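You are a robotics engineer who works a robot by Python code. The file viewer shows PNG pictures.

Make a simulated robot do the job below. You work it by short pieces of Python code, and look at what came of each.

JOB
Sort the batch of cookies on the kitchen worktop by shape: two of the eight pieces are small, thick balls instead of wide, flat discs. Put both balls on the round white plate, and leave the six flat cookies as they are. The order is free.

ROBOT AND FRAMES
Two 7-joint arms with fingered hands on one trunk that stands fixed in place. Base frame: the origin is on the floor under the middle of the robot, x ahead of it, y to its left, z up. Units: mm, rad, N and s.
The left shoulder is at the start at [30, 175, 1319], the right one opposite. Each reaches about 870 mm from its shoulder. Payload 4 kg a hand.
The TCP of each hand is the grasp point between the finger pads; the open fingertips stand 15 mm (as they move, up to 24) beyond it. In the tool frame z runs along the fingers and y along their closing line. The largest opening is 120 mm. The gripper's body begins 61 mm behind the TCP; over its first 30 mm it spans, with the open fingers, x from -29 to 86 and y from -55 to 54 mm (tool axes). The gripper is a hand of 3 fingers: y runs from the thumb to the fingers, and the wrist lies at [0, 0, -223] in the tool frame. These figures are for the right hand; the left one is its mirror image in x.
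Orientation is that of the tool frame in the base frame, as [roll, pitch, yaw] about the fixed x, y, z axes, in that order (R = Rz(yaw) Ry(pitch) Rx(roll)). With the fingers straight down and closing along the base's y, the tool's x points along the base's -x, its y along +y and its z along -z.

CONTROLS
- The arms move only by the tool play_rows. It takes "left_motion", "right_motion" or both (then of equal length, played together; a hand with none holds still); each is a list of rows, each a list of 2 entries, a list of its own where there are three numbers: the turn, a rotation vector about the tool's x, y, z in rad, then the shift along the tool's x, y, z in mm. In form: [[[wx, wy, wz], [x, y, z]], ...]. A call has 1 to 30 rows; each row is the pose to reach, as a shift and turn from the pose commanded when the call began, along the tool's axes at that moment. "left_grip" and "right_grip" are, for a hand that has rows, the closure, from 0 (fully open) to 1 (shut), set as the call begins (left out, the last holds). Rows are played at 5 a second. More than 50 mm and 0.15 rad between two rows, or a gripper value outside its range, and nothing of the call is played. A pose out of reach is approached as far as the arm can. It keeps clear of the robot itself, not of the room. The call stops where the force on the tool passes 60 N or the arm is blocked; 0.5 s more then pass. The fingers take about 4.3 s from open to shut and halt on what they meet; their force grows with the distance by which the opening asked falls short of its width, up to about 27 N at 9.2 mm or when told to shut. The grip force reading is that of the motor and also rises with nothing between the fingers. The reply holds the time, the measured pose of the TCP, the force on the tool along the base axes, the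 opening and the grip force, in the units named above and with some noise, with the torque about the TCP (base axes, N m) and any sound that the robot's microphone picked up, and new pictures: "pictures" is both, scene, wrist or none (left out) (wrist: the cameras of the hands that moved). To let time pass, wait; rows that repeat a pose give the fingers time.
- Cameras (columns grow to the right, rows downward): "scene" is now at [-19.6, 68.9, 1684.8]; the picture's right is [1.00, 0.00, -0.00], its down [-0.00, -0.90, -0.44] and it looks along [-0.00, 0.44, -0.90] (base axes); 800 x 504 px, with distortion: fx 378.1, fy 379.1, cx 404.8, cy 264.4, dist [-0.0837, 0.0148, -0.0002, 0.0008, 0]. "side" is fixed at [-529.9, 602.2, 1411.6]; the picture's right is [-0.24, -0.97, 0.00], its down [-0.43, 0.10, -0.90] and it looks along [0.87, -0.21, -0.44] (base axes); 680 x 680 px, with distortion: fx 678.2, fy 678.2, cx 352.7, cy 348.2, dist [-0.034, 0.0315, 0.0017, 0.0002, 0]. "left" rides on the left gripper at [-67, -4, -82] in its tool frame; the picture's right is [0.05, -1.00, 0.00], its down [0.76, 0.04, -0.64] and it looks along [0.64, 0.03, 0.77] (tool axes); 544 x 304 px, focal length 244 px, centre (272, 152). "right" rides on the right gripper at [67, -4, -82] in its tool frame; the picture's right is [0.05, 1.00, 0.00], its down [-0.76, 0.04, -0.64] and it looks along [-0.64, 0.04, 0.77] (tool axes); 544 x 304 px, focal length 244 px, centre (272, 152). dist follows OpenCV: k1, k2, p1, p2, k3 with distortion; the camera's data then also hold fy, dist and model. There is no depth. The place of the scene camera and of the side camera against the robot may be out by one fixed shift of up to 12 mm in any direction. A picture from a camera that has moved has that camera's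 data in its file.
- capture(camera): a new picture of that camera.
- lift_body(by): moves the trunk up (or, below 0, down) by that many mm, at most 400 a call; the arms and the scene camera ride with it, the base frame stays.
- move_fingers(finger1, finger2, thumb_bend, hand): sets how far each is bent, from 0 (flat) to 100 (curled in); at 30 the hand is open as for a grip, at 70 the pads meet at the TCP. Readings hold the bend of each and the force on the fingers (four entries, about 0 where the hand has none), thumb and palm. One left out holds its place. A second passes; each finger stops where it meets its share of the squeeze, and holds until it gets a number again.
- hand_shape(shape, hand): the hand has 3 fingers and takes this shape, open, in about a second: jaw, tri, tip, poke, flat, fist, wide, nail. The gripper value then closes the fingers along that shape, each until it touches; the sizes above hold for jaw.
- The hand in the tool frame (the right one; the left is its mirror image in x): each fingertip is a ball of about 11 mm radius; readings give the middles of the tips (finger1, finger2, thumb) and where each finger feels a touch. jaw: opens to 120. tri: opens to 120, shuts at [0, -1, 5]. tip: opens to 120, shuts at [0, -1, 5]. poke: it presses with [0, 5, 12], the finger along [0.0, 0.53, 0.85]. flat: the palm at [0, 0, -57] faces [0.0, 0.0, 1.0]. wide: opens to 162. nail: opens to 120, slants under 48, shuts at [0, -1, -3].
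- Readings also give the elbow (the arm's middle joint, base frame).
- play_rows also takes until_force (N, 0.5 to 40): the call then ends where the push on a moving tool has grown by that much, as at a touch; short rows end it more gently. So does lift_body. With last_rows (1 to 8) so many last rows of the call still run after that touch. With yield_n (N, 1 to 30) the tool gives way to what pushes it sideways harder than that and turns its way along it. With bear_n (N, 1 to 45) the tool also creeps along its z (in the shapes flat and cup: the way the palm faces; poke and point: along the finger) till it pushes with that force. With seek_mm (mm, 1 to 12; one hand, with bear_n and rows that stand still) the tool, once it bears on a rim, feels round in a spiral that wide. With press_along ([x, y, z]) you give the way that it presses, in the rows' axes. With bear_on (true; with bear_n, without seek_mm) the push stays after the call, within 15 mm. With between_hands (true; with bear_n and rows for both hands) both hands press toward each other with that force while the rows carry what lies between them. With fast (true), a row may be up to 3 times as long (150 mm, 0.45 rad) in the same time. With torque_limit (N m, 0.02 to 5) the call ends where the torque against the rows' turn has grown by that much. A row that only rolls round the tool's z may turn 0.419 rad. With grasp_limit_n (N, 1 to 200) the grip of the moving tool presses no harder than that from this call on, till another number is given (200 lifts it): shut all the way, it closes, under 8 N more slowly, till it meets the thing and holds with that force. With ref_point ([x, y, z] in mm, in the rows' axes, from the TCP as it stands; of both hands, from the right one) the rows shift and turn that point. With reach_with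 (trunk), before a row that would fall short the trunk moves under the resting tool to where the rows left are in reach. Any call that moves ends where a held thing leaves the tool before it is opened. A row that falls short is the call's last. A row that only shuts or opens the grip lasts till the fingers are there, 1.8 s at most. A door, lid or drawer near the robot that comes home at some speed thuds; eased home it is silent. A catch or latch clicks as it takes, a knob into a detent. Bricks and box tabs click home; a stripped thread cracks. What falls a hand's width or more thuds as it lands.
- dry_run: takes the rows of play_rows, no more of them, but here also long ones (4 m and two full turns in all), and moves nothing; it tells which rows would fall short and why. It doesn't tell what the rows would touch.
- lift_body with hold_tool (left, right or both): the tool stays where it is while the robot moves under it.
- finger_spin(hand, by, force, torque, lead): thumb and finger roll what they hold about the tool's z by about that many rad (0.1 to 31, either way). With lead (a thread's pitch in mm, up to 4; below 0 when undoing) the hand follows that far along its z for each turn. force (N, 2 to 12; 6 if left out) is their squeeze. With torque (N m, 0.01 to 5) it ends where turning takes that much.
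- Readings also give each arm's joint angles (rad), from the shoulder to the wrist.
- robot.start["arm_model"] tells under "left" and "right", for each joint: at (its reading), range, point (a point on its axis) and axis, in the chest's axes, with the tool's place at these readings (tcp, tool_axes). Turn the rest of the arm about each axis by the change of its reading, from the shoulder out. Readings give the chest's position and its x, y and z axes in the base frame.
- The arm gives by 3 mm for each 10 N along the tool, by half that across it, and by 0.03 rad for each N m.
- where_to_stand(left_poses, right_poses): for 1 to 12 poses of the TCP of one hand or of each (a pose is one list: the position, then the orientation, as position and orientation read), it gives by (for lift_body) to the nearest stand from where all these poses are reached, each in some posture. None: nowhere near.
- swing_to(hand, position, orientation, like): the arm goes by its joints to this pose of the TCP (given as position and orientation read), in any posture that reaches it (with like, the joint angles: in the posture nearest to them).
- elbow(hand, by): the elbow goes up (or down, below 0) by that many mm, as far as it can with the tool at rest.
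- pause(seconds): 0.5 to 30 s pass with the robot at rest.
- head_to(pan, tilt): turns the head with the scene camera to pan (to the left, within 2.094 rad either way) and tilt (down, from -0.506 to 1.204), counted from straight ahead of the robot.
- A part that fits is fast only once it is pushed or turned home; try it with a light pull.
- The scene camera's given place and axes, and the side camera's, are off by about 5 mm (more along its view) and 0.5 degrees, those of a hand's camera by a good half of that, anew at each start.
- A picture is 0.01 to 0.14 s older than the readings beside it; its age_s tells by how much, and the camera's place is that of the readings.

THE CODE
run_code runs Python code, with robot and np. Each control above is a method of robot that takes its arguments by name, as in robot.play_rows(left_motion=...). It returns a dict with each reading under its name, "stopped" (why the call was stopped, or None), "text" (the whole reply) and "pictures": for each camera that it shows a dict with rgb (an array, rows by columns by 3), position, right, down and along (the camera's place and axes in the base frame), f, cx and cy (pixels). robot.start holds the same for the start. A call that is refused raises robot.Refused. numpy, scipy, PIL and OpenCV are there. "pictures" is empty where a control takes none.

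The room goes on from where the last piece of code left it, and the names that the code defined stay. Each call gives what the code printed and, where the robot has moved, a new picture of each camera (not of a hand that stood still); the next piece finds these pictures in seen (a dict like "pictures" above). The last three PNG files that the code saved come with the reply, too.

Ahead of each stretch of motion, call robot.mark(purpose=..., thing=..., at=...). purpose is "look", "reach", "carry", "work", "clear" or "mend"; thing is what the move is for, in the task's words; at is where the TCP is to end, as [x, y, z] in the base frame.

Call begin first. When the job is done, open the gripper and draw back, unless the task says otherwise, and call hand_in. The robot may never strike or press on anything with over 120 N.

Request:
begin()

```text
The code runs in /workdir/runs/start0.
t: 0.0
left_position: [119.3, 444.5, 1185.4]
left_orientation: [3.141, -0.001, 3.142]
left_ft_force: [0.8, -0.3, -0.4]
left_torque: [0.0, -0.01, 0.04]
left_grip_width: 120.1
left_grasp_force: 0.0
left_shape: jaw
left_bend: [30.0, 30.0, 30.0]
left_finger forces: [0.0, 0.0, 0.0, 0.0, 0.0, 0.0]
left_fingertips: [[-15.5, 70.6, 5.2], [15.4, 71.0, 4.5], [-0.1, -71.9, 3.6]]
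left_joint angles: [0.846, -0.197, -0.304, 2.409, -0.342, 0.625, 0.665]
left_elbow: [0.2, 276.4, 1639.2]
right_position: [444.9, 53.3, 1168.0]
right_orientation: [-3.141, 0.001, -3.141]
right_ft_force: [-0.2, -0.2, 0.3]
right_torque: [0.04, -0.02, 0.01]
right_grip_width: 119.6
right_grasp_force: 0.1
right_shape: jaw
right_bend: [30.0, 30.0, 30.0]
right_finger forces: [0.0, 0.0, 0.1, 0.1, 0.0, 0.0]
right_fingertips: [[15.2, 69.7, 4.6], [-14.6, 70.0, 4.4], [0.0, -72.8, 2.8]]
right_joint angles: [-0.524, 0.787, 0.002, 1.693, -0.396, 0.883, -0.759]
right_elbow: [259.1, -123.6, 1560.2]
trunk travel left (down, up): [-381.0, 159.0]
chest position: [0.1, -0.2, 1319.4]
chest axes: [[1.0, 0.0004, -0.0002], [-0.0004, 1.0, -0.0001], [0.0002, 0.0001, 1.0]]
head pan, tilt: [1.571, 1.115]
at 0 s; pictures: scene, right, left, side
```

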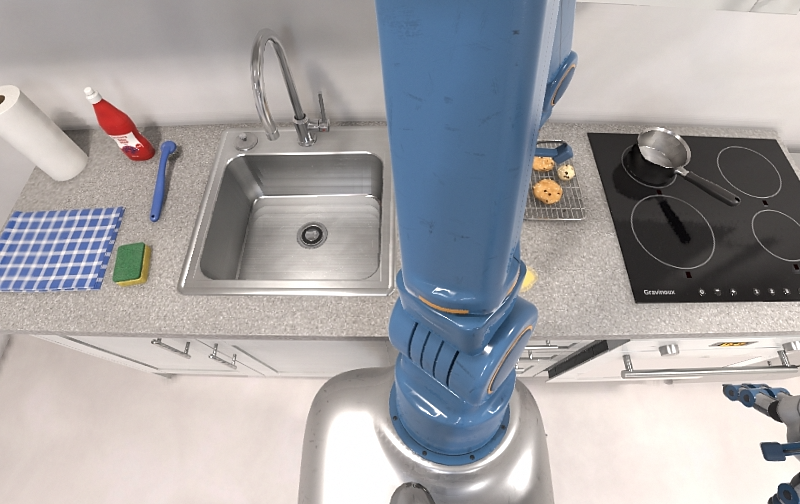

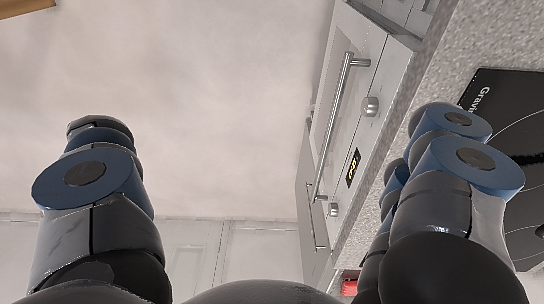

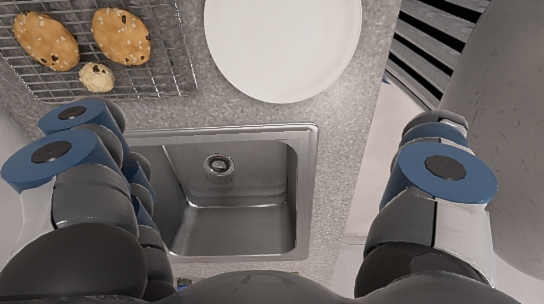

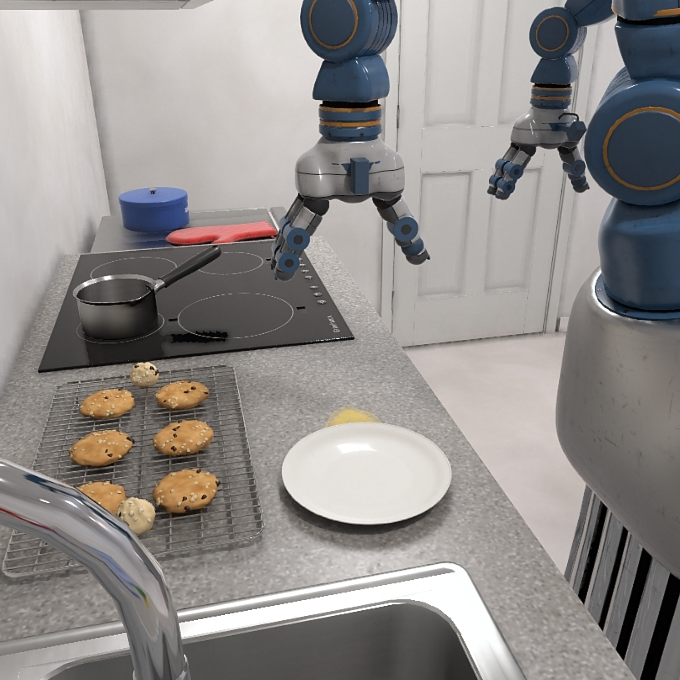

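```python
from PIL import Image
import cv2
s=robot.start
print(s.keys())
for k,p in s['pictures'].items():
    print(k,{a:(b if a!='rgb' else b.shape) for a,b in p.items()})
print(s['arm_model'])
def crop(p,box,sc,name):
    im=Image.fromarray(p['rgb']).crop(box); im=im.resize((int(im.width*sc),int(im.height*sc)),Image.BICUBIC); im.save(name)
P=s['pictures']
crop(P['side'],(0,340,300,600),4,'a.png')
crop(P['left'],(0,0,272,152),4,'b.png')
crop(P['scene'],(490,120,620,300),6,'c.png')
```

```text
dict_keys(['stopped', 'text', 't', 'left_position', 'left_orientation', 'left_ft_force', 'left_torque', 'left_grip_width', 'left_grasp_force', 'left_shape', 'left_bend', 'left_finger forces', 'left_fingertips', 'left_joint angles', 'left_elbow', 'right_position', 'right_orientation', 'right_ft_force', 'right_torque', 'right_grip_width', 'right_grasp_force', 'right_shape', 'right_bend', 'right_finger forces', 'right_fingertips', 'right_joint angles', 'right_elbow', 'trunk travel left (down, up)', 'chest position', 'chest axes', 'head pan, tilt', 'pictures', 'arm_model'])
scene {'position': array([ -19.6,   68.9, 1684.8]), 'right': array([ 1.e+00,  0.e+00, -2.e-04]), 'down': array([-1.000e-04, -8.984e-01, -4.392e-01]), 'along': array([-2.000e-04,  4.392e-01, -8.984e-01]), 'f': 378.1, 'cx': 404.8, 'cy': 264.4, 'fy': 379.1, 'dist': array([-0.0837,  0.0148, -0.0002,  0.0008,  0.    ]), 'model': 'radial', 'age_s': 0.029, 'rgb': (504, 800, 3)}
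right {'position': array([ 377.1,   49.4, 1250.2]), 'right': array([-0.0547,  0.9985, -0.001 ]), 'down': array([0.7649, 0.0425, 0.6427]), 'along': array([ 0.6418,  0.0344, -0.7662]), 'f': 243.5, 'cx': 272.0, 'cy': 152.0, 'age_s': 0.019, 'rgb': (304, 544, 3)}
left {'position': array([ 185.1,  440.9, 1267.6]), 'right': array([-5.410e-02, -9.986e-01, -4.000e-04]), 'down': array([-0.7653,  0.0412,  0.6424]), 'along': array([-0.6415,  0.035 , -0.7664]), 'f': 243.5, 'cx': 272.0, 'cy': 152.0, 'age_s': 0.043, 'rgb': (304, 544, 3)}
side {'position': array([-529.9,  602.2, 1411.6]), 'right': array([-0.2356, -0.9719,  0.    ]), 'down': array([-0.4286,  0.1039, -0.8975]), 'along': array([ 0.8722, -0.2114, -0.4411]), 'f': 678.2, 'cx': 352.7, 'cy': 348.2, 'fy': 678.2, 'dist': array([-0.034 ,  0.0315,  0.0017,  0.0002,  0.    ]), 'model': 'radial', 'age_s': 0.084, 'rgb': (680, 680, 3)}
{'left': {'at': [0.84648, -0.19722, -0.30404, 2.40855, -0.34208, 0.62535, 0.66497], 'range': [[-2.25147, 2.25147], [-1.46608, 2.05949], [-2.56563, 2.56563], [0.03491, 2.56563], [-2.86234, 2.86234], [-2.00713, 2.00713], [-3.00197, 3.00197]], 'point': [[29.7, 120.1, -150.1], [29.7, 174.9, 0.2], [16.7, 194.7, 97.2], [0.6, 273.6, 318.7], [43.6, 348.0, 258.9], [119.1, 444.3, 89.6], [119.1, 444.3, 19.6]], 'axis': [[-0.0002, 0.3428, 0.9394], [-0.7489, 0.6224, -0.2274], [0.1301, -0.1983, -0.9715], [-0.9091, 0.3672, -0.1967], [-0.3615, -0.4607, 0.8106], [-0.787, 0.617, -0.0003], [-0.0003, 0.0, 1.0]], 'slides': [False, False, False, False, False, False, False], 'tcp': [119.2, 444.3, -133.0], 'tool_axes': [[-1.0, 0.0, -0.0003], [0.0, 1.0, 0.0], [0.0003, 0.0, -1.0]]}, 'right': {'at': [-0.52377, 0.78697, 0.00175, 1.69262, -0.39567, 0.88261, -0.75922], 'range': [[-2.25147, 2.25147], [-1.46608, 2.05949], [-2.56563, 2.56563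], [0.03491, 2.56563], [-2.86234, 2.86234], [-2.00713, 2.00713], [-3.00197, 3.00197]], 'point': [[29.7, -120.2, -150.1], [29.7, -175.1, 0.2], [90.9, -166.0, 78.5], [255.7, -124.2, 241.8], [332.5, -63.3, 205.1], [443.6, 53.8, 72.4], [443.6, 53.8, 2.4]], 'axis': [[0.0002, 0.343, -0.9394], [-0.5002, 0.8135, 0.2969], [0.6131, 0.0906, 0.7848], [-0.5012, 0.8125, 0.2978], [0.5316, 0.5606, -0.6349], [-0.7257, 0.6881, 0.0], [0.0002, 0.0001, -1.0]], 'slides': [False, False, False, False, False, False, False], 'tcp': [443.6, 53.8, -150.2], 'tool_axes': [[-1.0, -0.0004, -0.0002], [-0.0004, 1.0, 0.0001], [0.0002, 0.0001, -1.0]]}}
at 0 s; pictures: a.png, b.png, c.png
```

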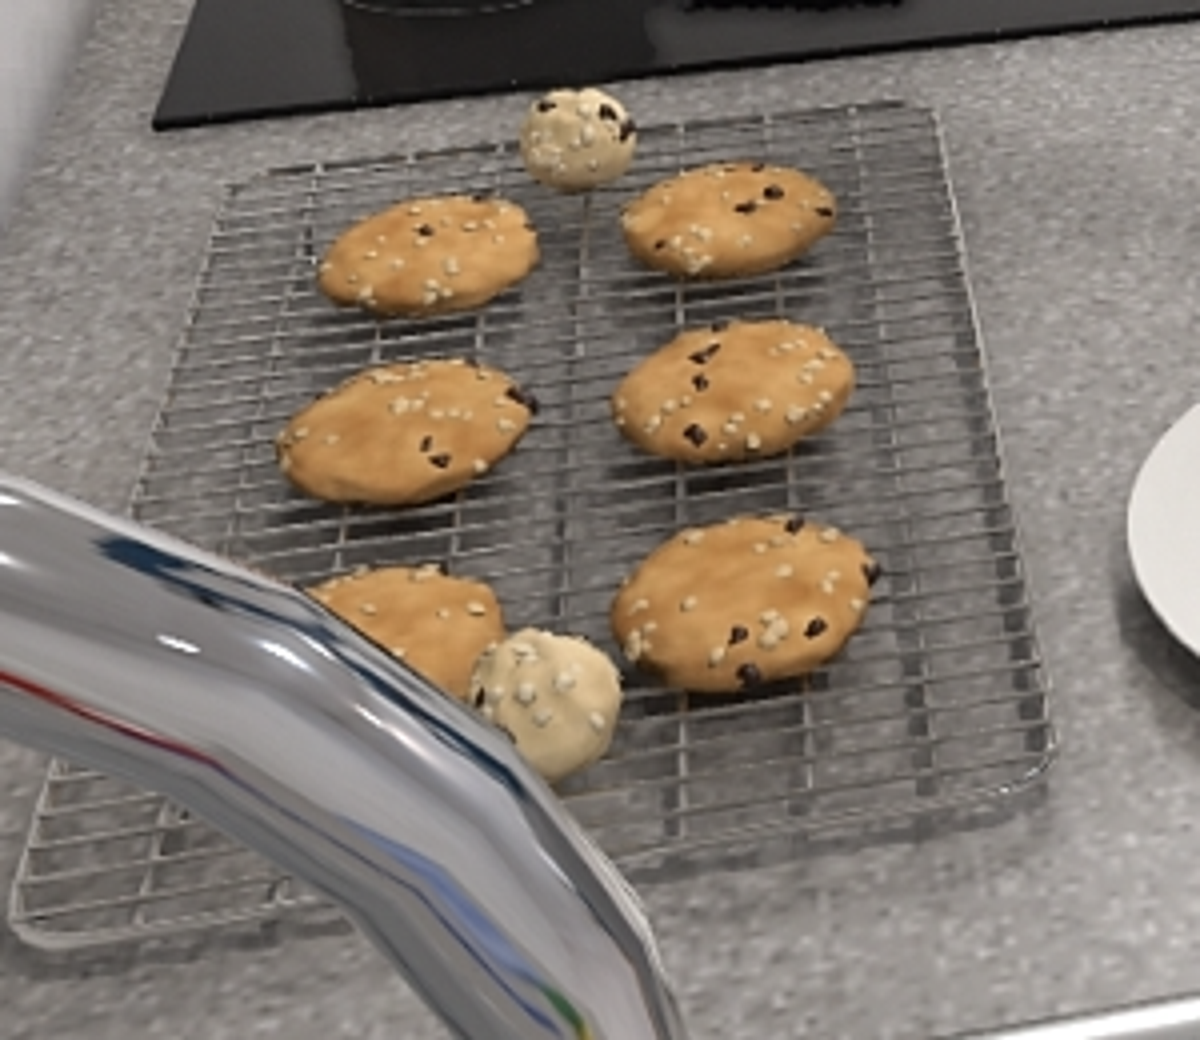

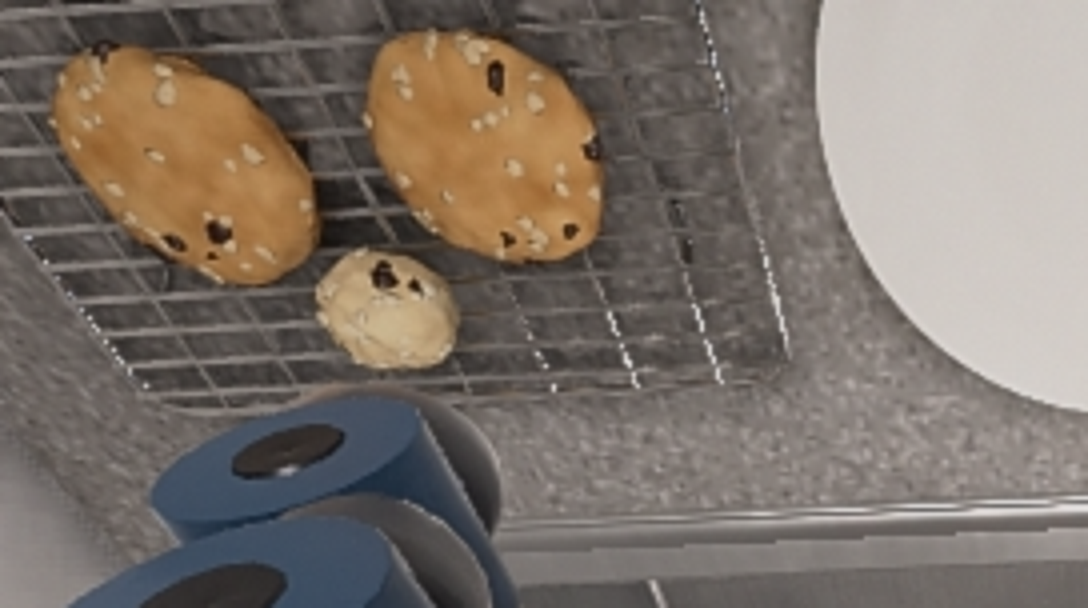

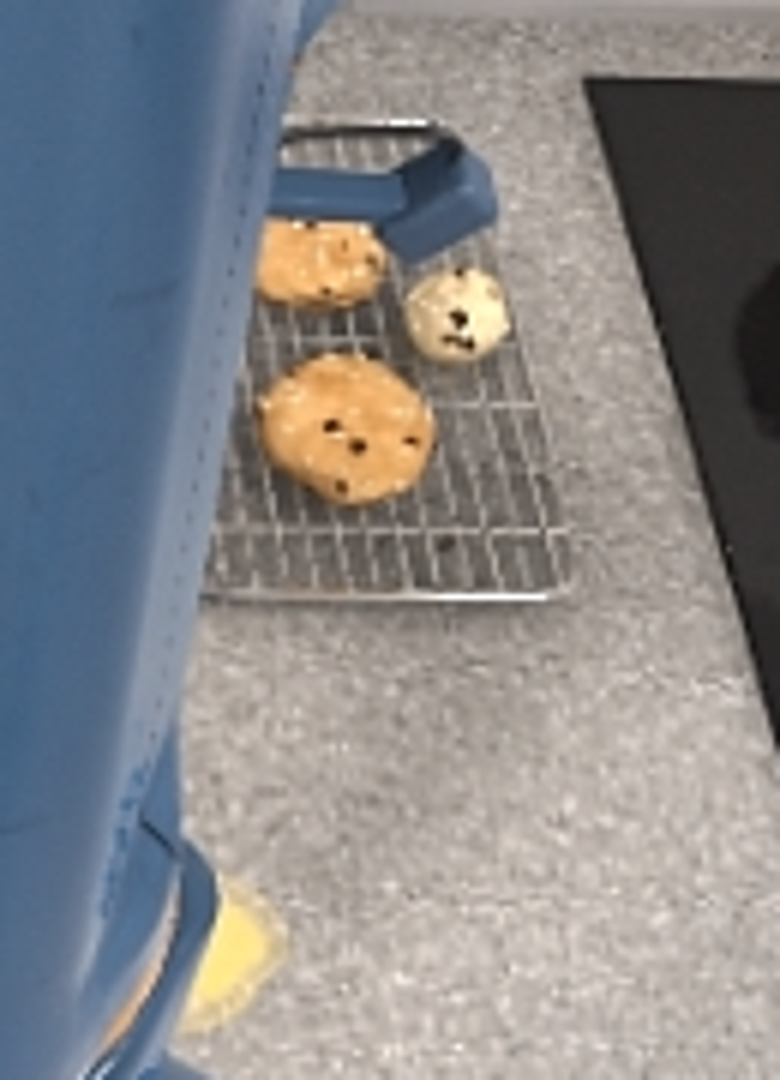

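```python
def ray(p,u,v):
    fx=p['f']; fy=p.get('fy',fx)
    K=np.array([[fx,0,p['cx']],[0,fy,p['cy']],[0,0,1.]])
    d=np.array(p['dist']) if p.get('dist') is not None else np.zeros(5)
    x,y=cv2.undistortPoints(np.array([[[u,v]]],float),K,d)[0,0]
    r=x*np.array(p['right'])+y*np.array(p['down'])+np.array(p['along'])
    return np.array(p['position'],float), r/np.linalg.norm(r)
def proj(p,X):
    X=np.atleast_2d(np.array(X,float))
    fx=p['f']; fy=p.get('fy',fx)
    K=np.array([[fx,0,p['cx']],[0,fy,p['cy']],[0,0,1.]])
    d=np.array(p['dist']) if p.get('dist') is not None else np.zeros(5)
    R=np.array([p['right'],p['down'],p['along']])
    Xc=(X-p['position'])@R.T
    return cv2.projectPoints(Xc,np.zeros(3),np.zeros(3),K,d)[0][:,0]
def tri(*rays):
    A=np.zeros((3,3));b=np.zeros(3)
    for o,d in rays:
        M=np.eye(3)-np.outer(d,d);A+=M;b+=M@o
    X=np.linalg.solve(A,b)
    return X,[round(float(np.linalg.norm(np.cross(X-o,d))),1) for o,d in rays]
def onz(p,u,v,z):
    o,d=ray(p,u,v); return o+d*(z-o[2])/d[2]
np.set_printoptions(precision=1,suppress=True)
A=tri(ray(P['side'],136.3,516.3),ray(P['left'],97,77.3));print('A',A)
B=tri(ray(P['side'],144.5,375),ray(P['scene'],566.3,172.7));print('B',B)
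for X,w in((A[0],153/4),(B[0],115/4)):
    d=(X-P['side']['position'])@P['side']['along'];print('diam',w*d/678.2*0.955)
print('cookie near right',tri(ray(P['side'],743/4,340+603/4),ray(P['left'],485/4,146/4)))
print('cookie far right',tri(ray(P['side'],728/4,340+220/4),ray(P['scene'],490+348/6,120+428/6)))
print('rack corner',tri(ray(P['side'],1045/4,340+772/4),ray(P['left'],783/4,372/4)))
print('rack corner2',tri(ray(P['side'],930/4,340+104/4),ray(P['scene'],490+568/6,120+592/6)))
print('hob corner',tri(ray(P['side'],153/4,340+125/4),ray(P['scene'],490+584/6,120+78/6)))
print('hob corner2',tri(ray(P['side'],354,338),ray(P['scene'],635,302)))
crop(P['side'],(260,390,480,550),5,'a.png')
crop(P['left'],(180,0,400,130),5,'b.png')
crop(P['scene'],(220,10,400,170),5,'c.png')
```

```text
A (array([ 61.6, 690.2, 944.1]), [0.6, 0.6])
B (array([391.7, 693.4, 938.1]), [0.2, 0.2])
diam 37.892795419962304
diam 40.21506810251408
cookie near right (array([108.5, 640. , 932.4]), [0.6, 0.6])
cookie far right (array([338. , 641.6, 927.7]), [0.1, 0.1])
rack corner (array([ 23.8, 565.4, 928.8]), [0.4, 0.4])
rack corner2 (array([417. , 564.1, 924.2]), [0.1, 0.1])
hob corner (array([499.3, 863.1, 909.8]), [0.5, 0.5])
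hob corner2 (array([492.8, 352.3, 913.9]), [0.3, 0.3])
at 0 s; pictures: a.png, b.png, c.png
```

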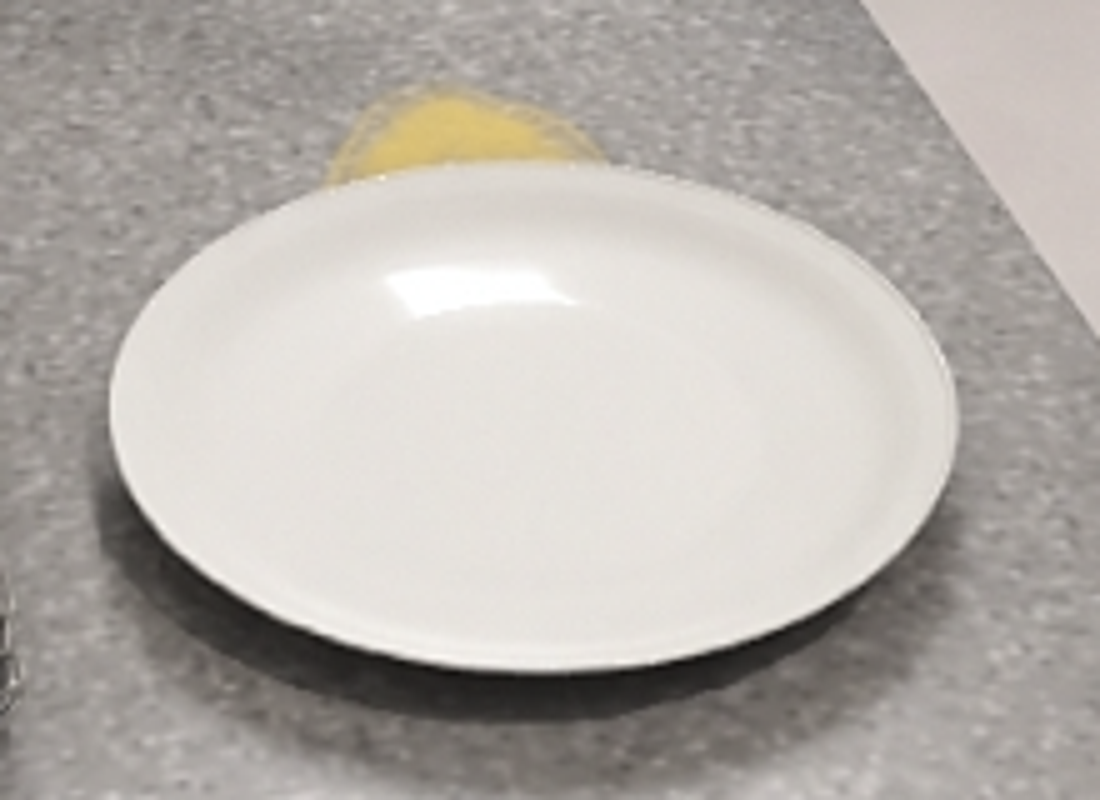

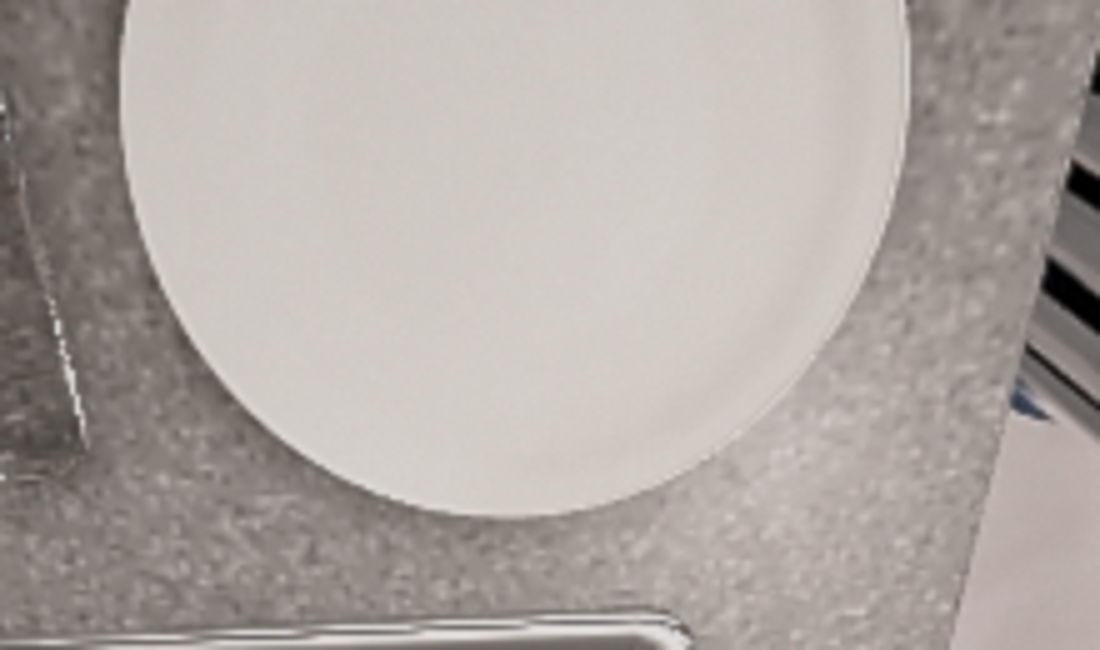

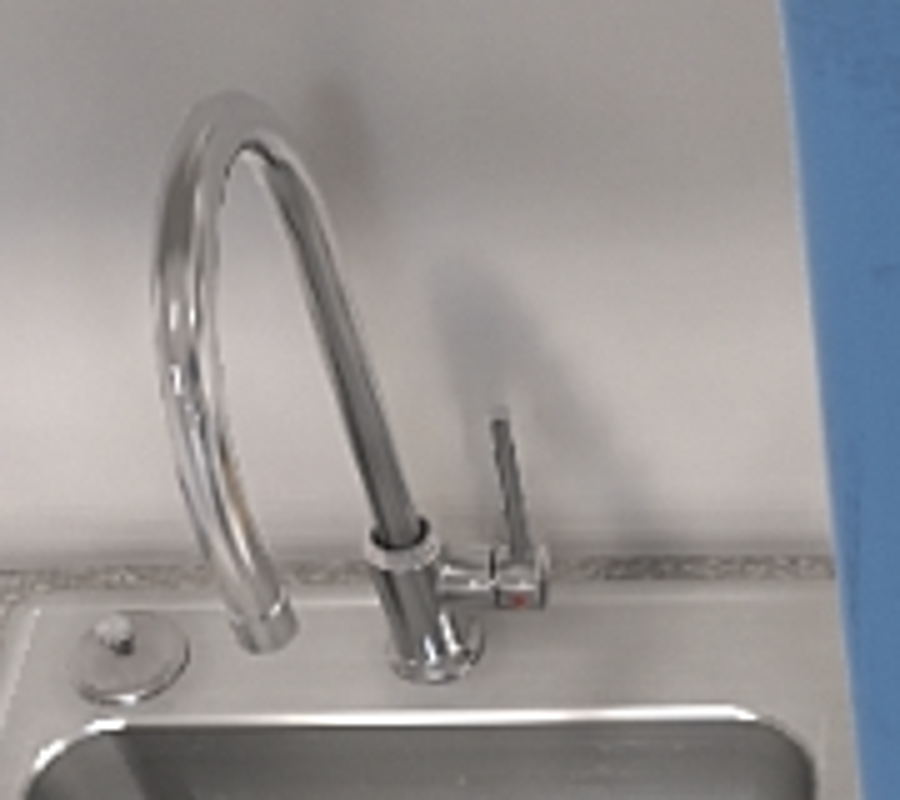

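```python
from scipy.optimize import least_squares
ps=[(110,405),(150,295),(250,225),(400,175),(530,162),(700,185),(850,255),(930,335),(959,420),(920,525),(800,612),(650,662),(540,672),(400,655),(250,597),(150,510)]
pl=[(127,0),(119,90),(135,225),(200,372),(300,463),(400,505),(510,518),(620,498),(750,427),(850,300),(900,160),(910,50)]
def res(q):
    r=[]
    for u,v in ps: X=onz(P['side'],260+u/5,390+v/5,q[2]); r.append(np.hypot(*(X[:2]-q[:2]))-q[3])
    for u,v in pl: X=onz(P['left'],180+u/5,v/5,q[2]); r.append(np.hypot(*(X[:2]-q[:2]))-q[3])
    return r
f=least_squares(res,[100,440,930,100]);print(f.x,f.fun)
def ortho(p,x0,x1,y0,y1,z,sc):
    xs=np.arange(x0,x1,1/sc);ys=np.arange(y1,y0,-1/sc)
    X,Y=np.meshgrid(xs,ys);pts=np.stack([X.ravel(),Y.ravel(),np.full(X.size,z)],1)
    uv=proj(p,pts).reshape(X.shape+(2,)).astype(np.float32)-0.5
    im=cv2.remap(p['rgb'],uv[...,0],uv[...,1],cv2.INTER_CUBIC)
    for x in range(int(np.ceil(x0/50)*50),int(x1),50):
        u=int((x-x0)*sc);cv2.line(im,(u,0),(u,im.shape[0]),(0,255,0),1);cv2.putText(im,str(x),(u+2,12),0,0.45,(255,0,0),1)
    for y in range(int(np.ceil(y0/50)*50),int(y1),50):
        v=int((y1-y)*sc);cv2.line(im,(0,v),(im.shape[1],v),(0,255,0),1);cv2.putText(im,str(y),(2,v-2),0,0.45,(255,0,0),1)
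    return im
Image.fromarray(ortho(P['side'],-30,480,320,860,932,2)).save('a.png')
crop(P['side'],(0,0,300,80),4,'b.png')
crop(P['scene'],(560,0,800,80),5,'c.png')
print(onz(P['scene'],307,142,908),onz(P['scene'],350,122,908),onz(P['scene'],300,335,908))
for uv in [(0,8),(165,8),(210,0)]: print(ray(P['side'],*uv)[1]*1000)
for uv in [(632,3),(745,14),(799,14)]: print(ray(P['scene'],*uv)[1]*1000)
```

```text
[ 99.8 433.  935.2  98.3] [ 0.3  1.9 -0.2 -0.7 -0.  -0.2 -0.9 -0.   1.1  0.6 -0.8  0.3  0.6 -0.1
 -1.  -1.2 -0.2 -0.7 -0.4  1.7  1.  -0.3 -0.8 -0.8  0.3 -0.2  0.   0.7]
[-290.2  824.1  908. ] [-176.  899.  908.] [-241.5  282.9  908. ]
[979.8 199.4  12.1]
[999.9   6.6  12.1]
[998.5 -51.3  21.4]
[ 458.9  787.7 -410.9]
[ 624.4  689.8 -366.5]
[ 682.8  647.4 -338.5]
at 0 s; pictures: a.png, b.png, c.png
```

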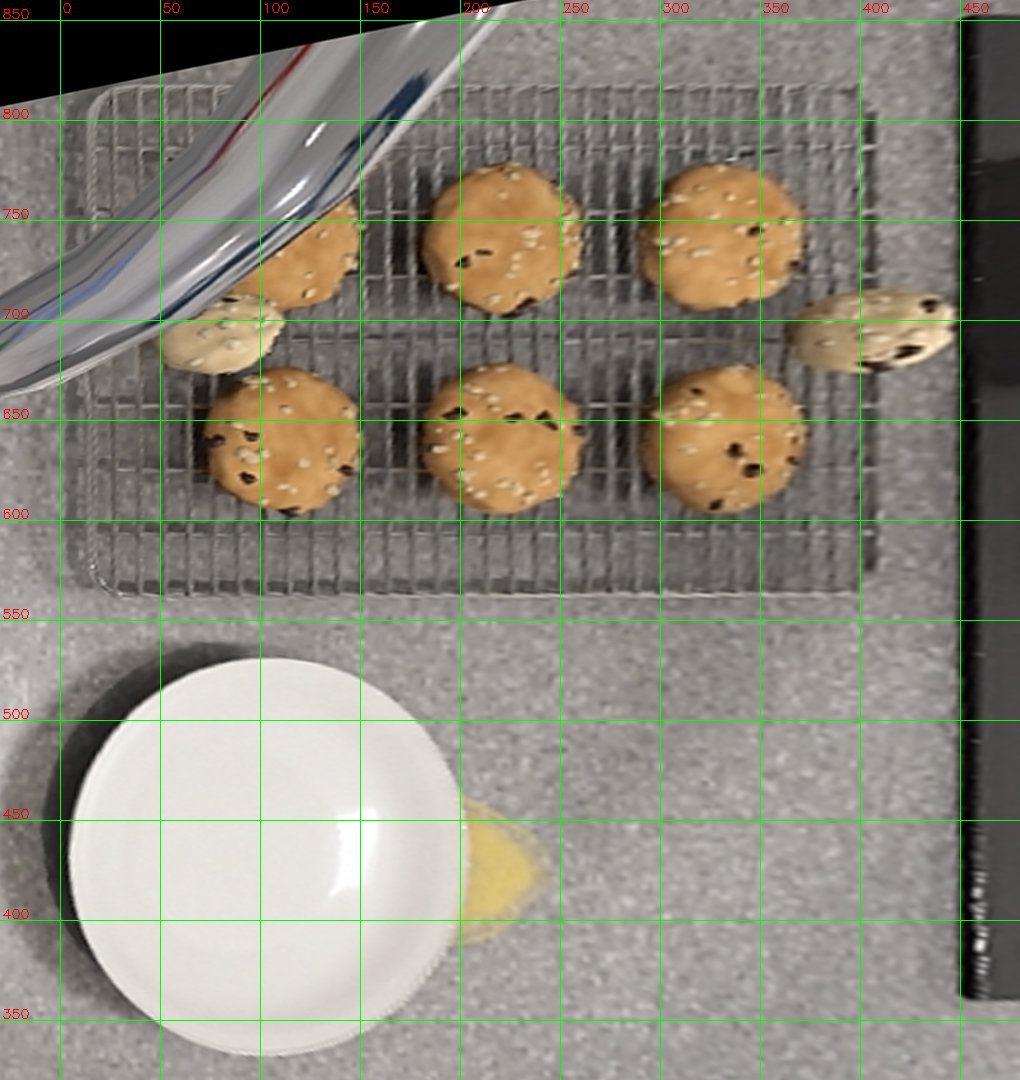

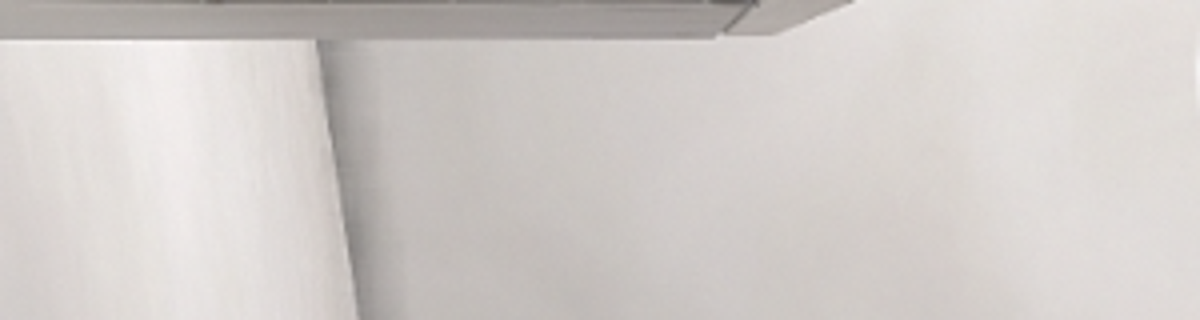

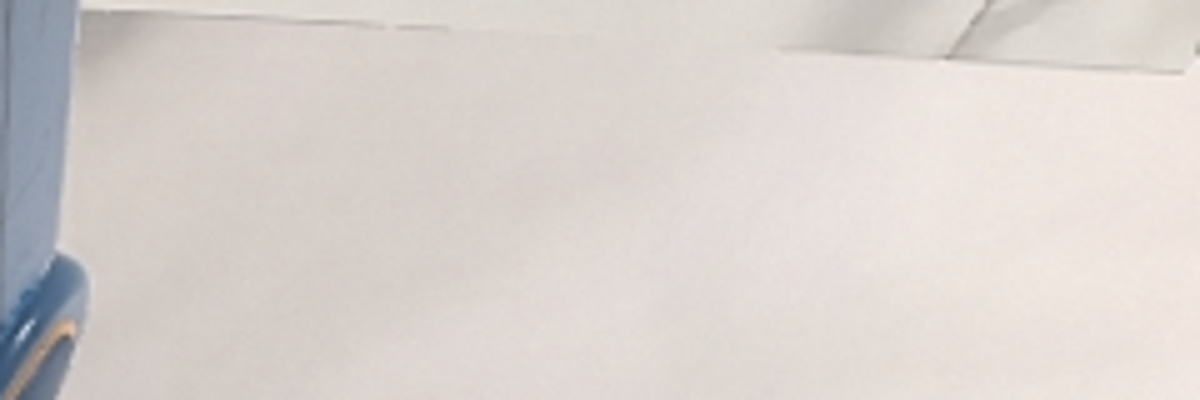

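```python
from scipy.spatial.transform import Rotation as Ro, Slerp
Rdown=Ro.from_matrix(np.diag([-1.,1,-1]))
def ori(yaw,tilt=0):
    # yaw about base z (deg); tilt about base x (deg, + = wrist toward -y)
    return Ro.from_euler('x',tilt,degrees=True)*Ro.from_euler('z',yaw,degrees=True)*Rdown
def pose(p,R): return [float(a) for a in list(p)+list(R.as_euler('xyz'))]
print(ori(-90,15).as_matrix()*100, ori(90,0).as_matrix())
poses=[pose([62,690,952],ori(90)),pose([62,690,1010],ori(90)),pose([392,693,950],ori(-90,15)),pose([392,678,1010],ori(-90,15)),pose([78,433,945],ori(0)),pose([124,433,945],ori(0))]
try: print(robot.where_to_stand(left_poses=poses))
except Exception as e: print('ERR',e)
for dz in (0,-120,-190,-250):
  for tcp,R in (([62,690,952],ori(90)),([62,690,1010],ori(90)),([62,675,1010],ori(90,12)),([392,693,950],ori(-90,15)),([392,678,1010],ori(-90,15)),([78,433,1010],ori(0)),([70,570,1010],ori(0))):
    S=np.array([30,175,1319+dz]);W=np.array(tcp)+R.apply([0,0,-223]);d=np.linalg.norm(W-S);u=(W-S)/d
    a=(334.7**2-309.3**2+d*d)/(2*d);h=np.sqrt(max(334.7**2-a*a,0));n=np.array([0,0,1])-u*u[2];n/=np.linalg.norm(n);E=S+a*u+h*n
    pts=np.array([E+(W-E)*t for t in np.linspace(0,1,30)])
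    cl=np.hypot(np.maximum(560-pts[:,1],0),np.maximum(1420-pts[:,2],0)).min()
    print(dz,tcp,'d',round(d),'E',E,'centre-line clearance',round(cl))
```

```text
[[ -0.  100.    0. ]
 [ 96.6   0.   25.9]
 [ 25.9   0.  -96.6]] [[-0. -1.  0.]
 [-1.  0.  0.]
 [-0.  0. -1.]]
{'stopped': None, 'text': 'by: -100.0', 'by': -100.0, 'pictures': {}}
0 [62, 690, 952] d 536 E [  49.9  495.1 1414.8] centre-line clearance 54
0 [62, 690, 1010] d 523 E [  48.9  478.7 1458.5] centre-line clearance 33
0 [62, 675, 1010] d 464 E [  50.3  462.7 1488.9] centre-line clearance 45
0 [392, 693, 950] d 605 E [ 236.3  437.3 1344.9] centre-line clearance 138
0 [392, 678, 1010] d 581 E [ 233.8  425.7 1406.4] centre-line clearance 101
0 [78, 433, 1010] d 276 E [  75.6  420.4 1542. ] centre-line clearance 135
0 [70, 570, 1010] d 406 E [  57.3  444.6 1515.5] centre-line clearance 67
-120 [62, 690, 952] d 517 E [  47.5  457.2 1378.1] centre-line clearance 99
-120 [62, 690, 1010] d 517 E [  46.2  435.7 1408.3] centre-line clearance 80
-120 [62, 675, 1010] d 456 E [  46.2  405.2 1441.4] centre-line clearance 91
-120 [392, 693, 950] d 587 E [ 224.3  422.1 1314. ] centre-line clearance 166
-120 [392, 678, 1010] d 574 E [ 215.8  403.5 1358.1] centre-line clearance 135
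-120 [78, 433, 1010] d 265 E [  52.7  297.2 1509.8] centre-line clearance 196
-120 [70, 570, 1010] d 398 E [  49.9  371.4 1469.3] centre-line clearance 113
-190 [62, 690, 952] d 518 E [  45.9  431.3 1343.7] centre-line clearance 134
-190 [62, 690, 1010] d 526 E [  44.7  411.2 1365.7] centre-line clearance 113
-190 [62, 675, 1010] d 465 E [  43.9  371.7 1399.4] centre-line clearance 122
-190 [392, 693, 950] d 587 E [ 214.5  409.6 1280.5] centre-line clearance 193
-190 [392, 678, 1010] d 582 E [ 205.3  390.7 1315.4] centre-line clearance 159
-190 [78, 433, 1010] d 282 E [  39.5  226.1 1459.6] centre-line clearance 220
-190 [70, 570, 1010] d 410 E [  45.6  329.2 1425.6] centre-line clearance 140
-250 [62, 690, 952] d 527 E [  44.6  410.5 1306.4] centre-line clearance 166
-250 [62, 690, 1010] d 541 E [  43.6  394.2 1321.6] centre-line clearance 142
-250 [62, 675, 1010] d 482 E [  42.2  347.5 1355.6] centre-line clearance 146
-250 [392, 693, 950] d 593 E [ 206.9  399.9 1242.7] centre-line clearance 218
-250 [392, 678, 1010] d 595 E [ 198.9  382.8 1269.8] centre-line clearance 180
-250 [78, 433, 1010] d 309 E [  30.8  179.4 1403.7] centre-line clearance 226
-250 [70, 570, 1010] d 430 E [  42.6  299.  1379.6] centre-line clearance 160
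at 0 s; pictures: scene, side
```

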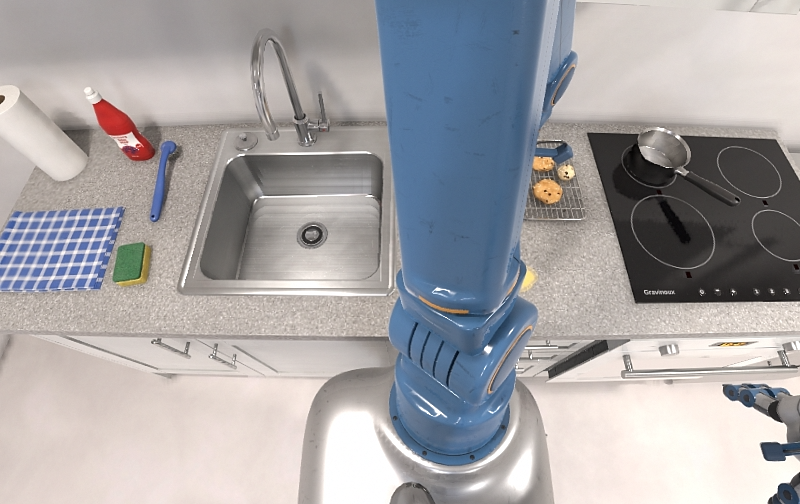

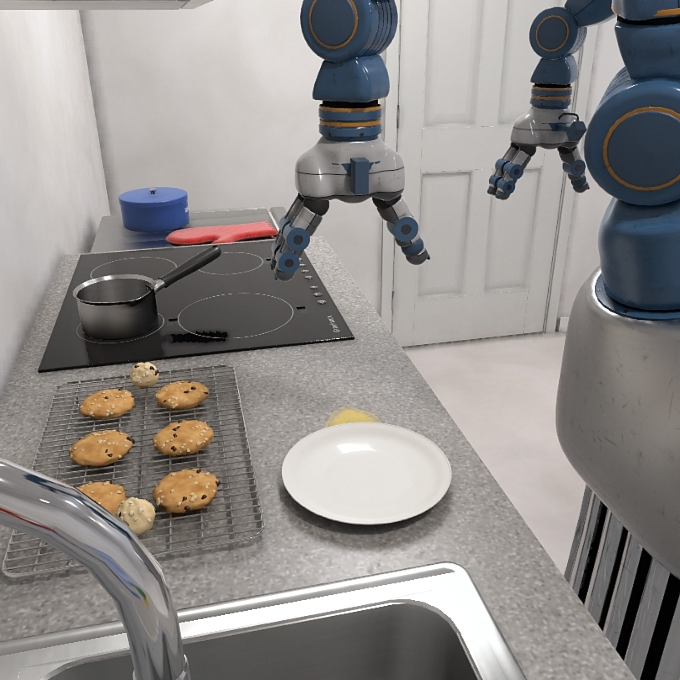

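```python
def show(r):
    for k in ('stopped','t','left_position','left_orientation','left_ft_force','left_grip_width','left_grasp_force','left_finger forces','left_fingertips','left_joint angles','left_elbow','chest position'):
        if k in r: print(k,np.array(r[k]).tolist())
    for k in r:
        if k not in s and k!='pictures': print(k,r[k])
def cur(r): return np.array(r['left_position'],float),Ro.from_euler('xyz',r['left_orientation'])
def torows(p0,R0,ps,Rs): return [[(R0.inv()*R).as_rotvec().tolist(),R0.inv().apply(np.array(p)-p0).tolist()] for p,R in zip(ps,Rs)]
def ease(n,a=0.25):
    t=np.arange(1,n+1)/n;v=1/(1-a)
    return np.where(t<a,v*t*t/(2*a),np.where(t>1-a,1-v*(1-t)**2/(2*a),v*(t-a/2)))
def line(p0,R0,p1,R1,n):
    e=ease(n);sl=Slerp([0,1],Ro.concatenate([R0,R1]))
    return torows(p0,R0,[p0+(np.array(p1)-p0)*x for x in e],[sl(min(x,1)) for x in e])
robot.mark(purpose='reach',thing='first ball (sink end of the rack)',at=[62,690,953])
r=robot.lift_body(by=-190);show(r)
p0,R0=cur(r)
rows=line(p0,R0,[62,686,1000],ori(90),15)
print(robot.dry_run(left_motion=rows)['text'])
for p,R in (([73,440,945],ori(0)),([127,426,945],ori(-20)),([392,693,950],ori(-90,15))):
    print(robot.dry_run(left_motion=line(p0,R0,p,R,8))['text'])
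```

```text
stopped None
t 2.9
left_position [119.6, 444.6, 995.6]
left_orientation [3.141, -0.001, 3.142]
left_ft_force [0.7, 0.1, 0.3]
left_grip_width 120.1
left_grasp_force 0.1
left_finger forces [0.0, 0.0, 0.0, 0.0, 0.1, 0.0]
left_fingertips [[-15.5, 70.6, 5.2], [15.4, 71.0, 4.5], [-0.1, -71.9, 3.6]]
left_joint angles [0.845, -0.197, -0.305, 2.407, -0.342, 0.627, 0.665]
left_elbow [1.5, 273.7, 1447.7]
chest position [0.6, -0.7, 1128.9]
every row is in reach
left fingertips at the last pose, as now bent (base frame): [[-9.0, 701.0, 995.0], [-9.0, 671.0, 995.0], [134.0, 686.0, 997.0]]
every row is in reach
left fingertips at the last pose, as now bent (base frame): [[88.0, 511.0, 940.0], [58.0, 511.0, 940.0], [73.0, 368.0, 942.0]]
every row is in reach
left fingertips at the last pose, as now bent (base frame): [[165.0, 487.0, 940.0], [137.0, 498.0, 940.0], [102.0, 358.0, 942.0]]
every row is in reach
left fingertips at the last pose, as now bent (base frame): [[463.0, 679.0, 941.0], [463.0, 708.0, 949.0], [320.0, 693.0, 947.0]]
at 3 s; pictures: scene, right, left, side
```

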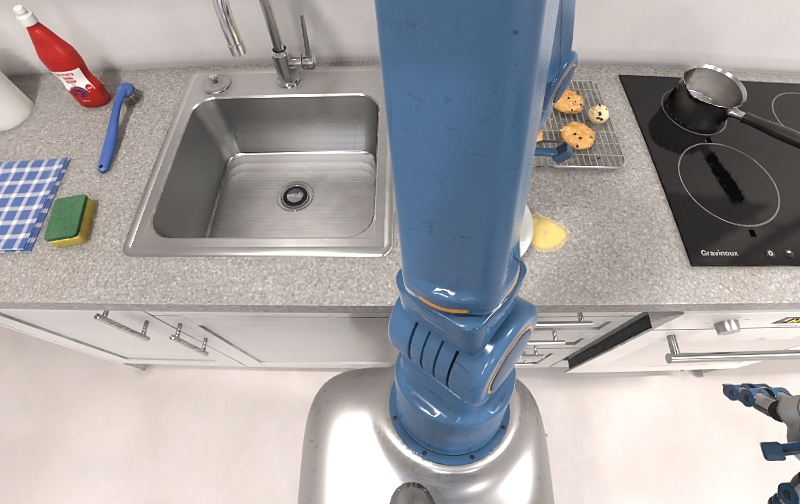

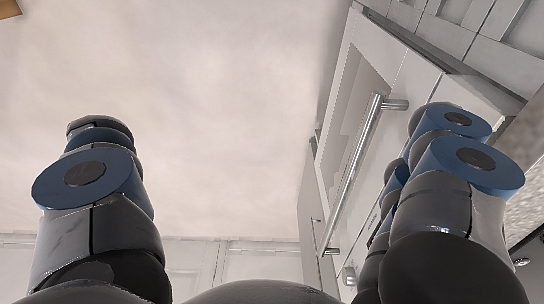

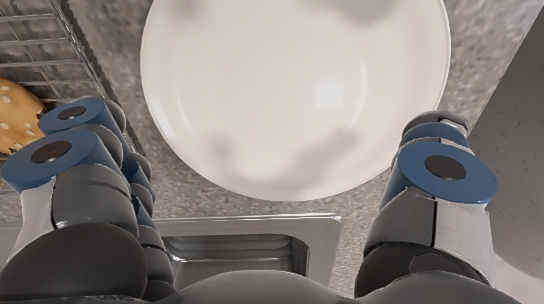

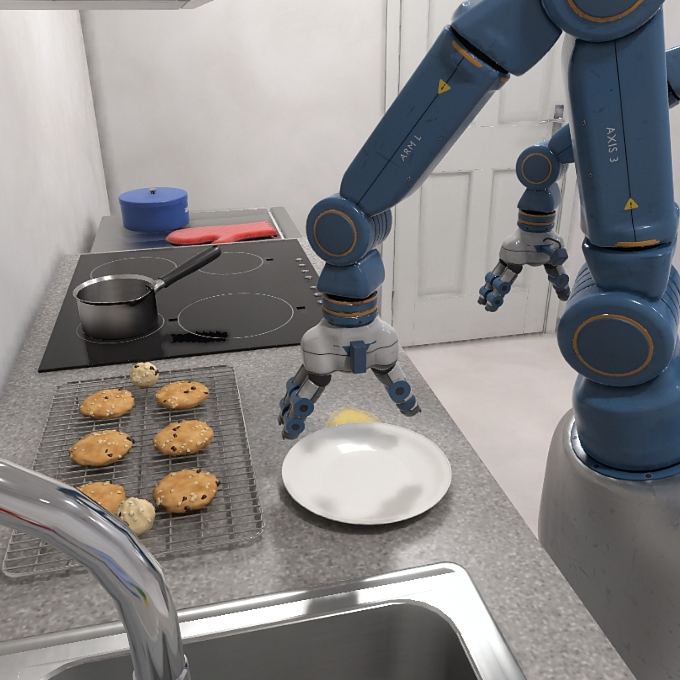

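```python
P1=dict(seen)
robot.mark(purpose='reach',thing='first ball (sink end of the rack)',at=[62,690,953])
rows=line(p0,R0,[62,689,1004],ori(90),15)
r=robot.play_rows(left_motion=rows,left_grip=0.53);show(r)
```

```text
stopped None
t 6.1
left_position [61.8, 689.2, 1005.1]
left_orientation [-3.139, -0.006, -1.57]
left_ft_force [0.3, -0.1, -0.1]
left_grip_width 56.4
left_grasp_force 0.1
left_finger forces [0.0, 0.0, 0.0, 0.0, 0.0, 0.0]
left_fingertips [[-15.4, 37.6, 4.7], [14.4, 38.1, 5.5], [0.1, -40.1, 3.5]]
left_joint angles [1.086, 0.377, -0.571, 1.464, 0.246, 1.016, 1.457]
left_elbow [81.1, 413.9, 1363.8]
chest position [0.4, -0.9, 1128.8]
left joints allow a turn about the tool's z of [4.712, -2.094]
at 6 s; pictures: scene, left, side
```

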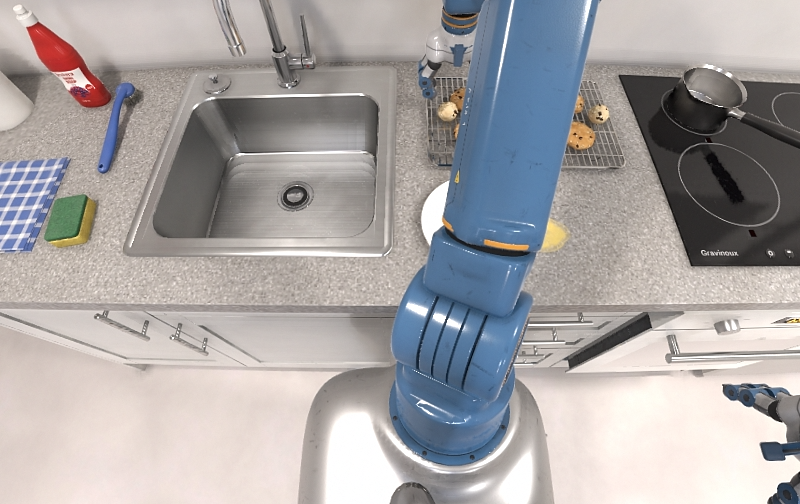

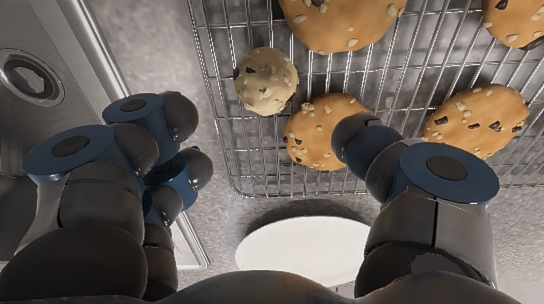

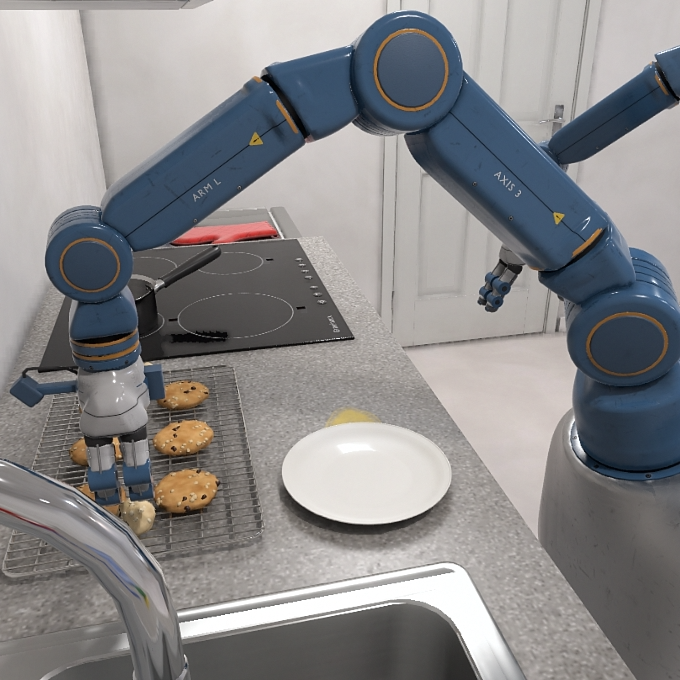

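```python
P2=dict(seen)
crop(P2['left'],(190,10,390,200),5,'a.png')
crop(P2['scene'],(400,50,480,140),10,'b.png')
crop(P2['side'],(60,420,200,560),6,'c.png')
print({a:b for a,b in P2['left'].items() if a!='rgb'})
```

```text
{'position': array([  64.5,  757.3, 1085.5]), 'right': array([ 1. , -0.1,  0. ]), 'down': array([-0. , -0.8,  0.6]), 'along': array([-0. , -0.6, -0.8]), 'f': 243.5, 'cx': 272.0, 'cy': 152.0, 'age_s': 0.024}
at 6 s; pictures: a.png, b.png, c.png
```

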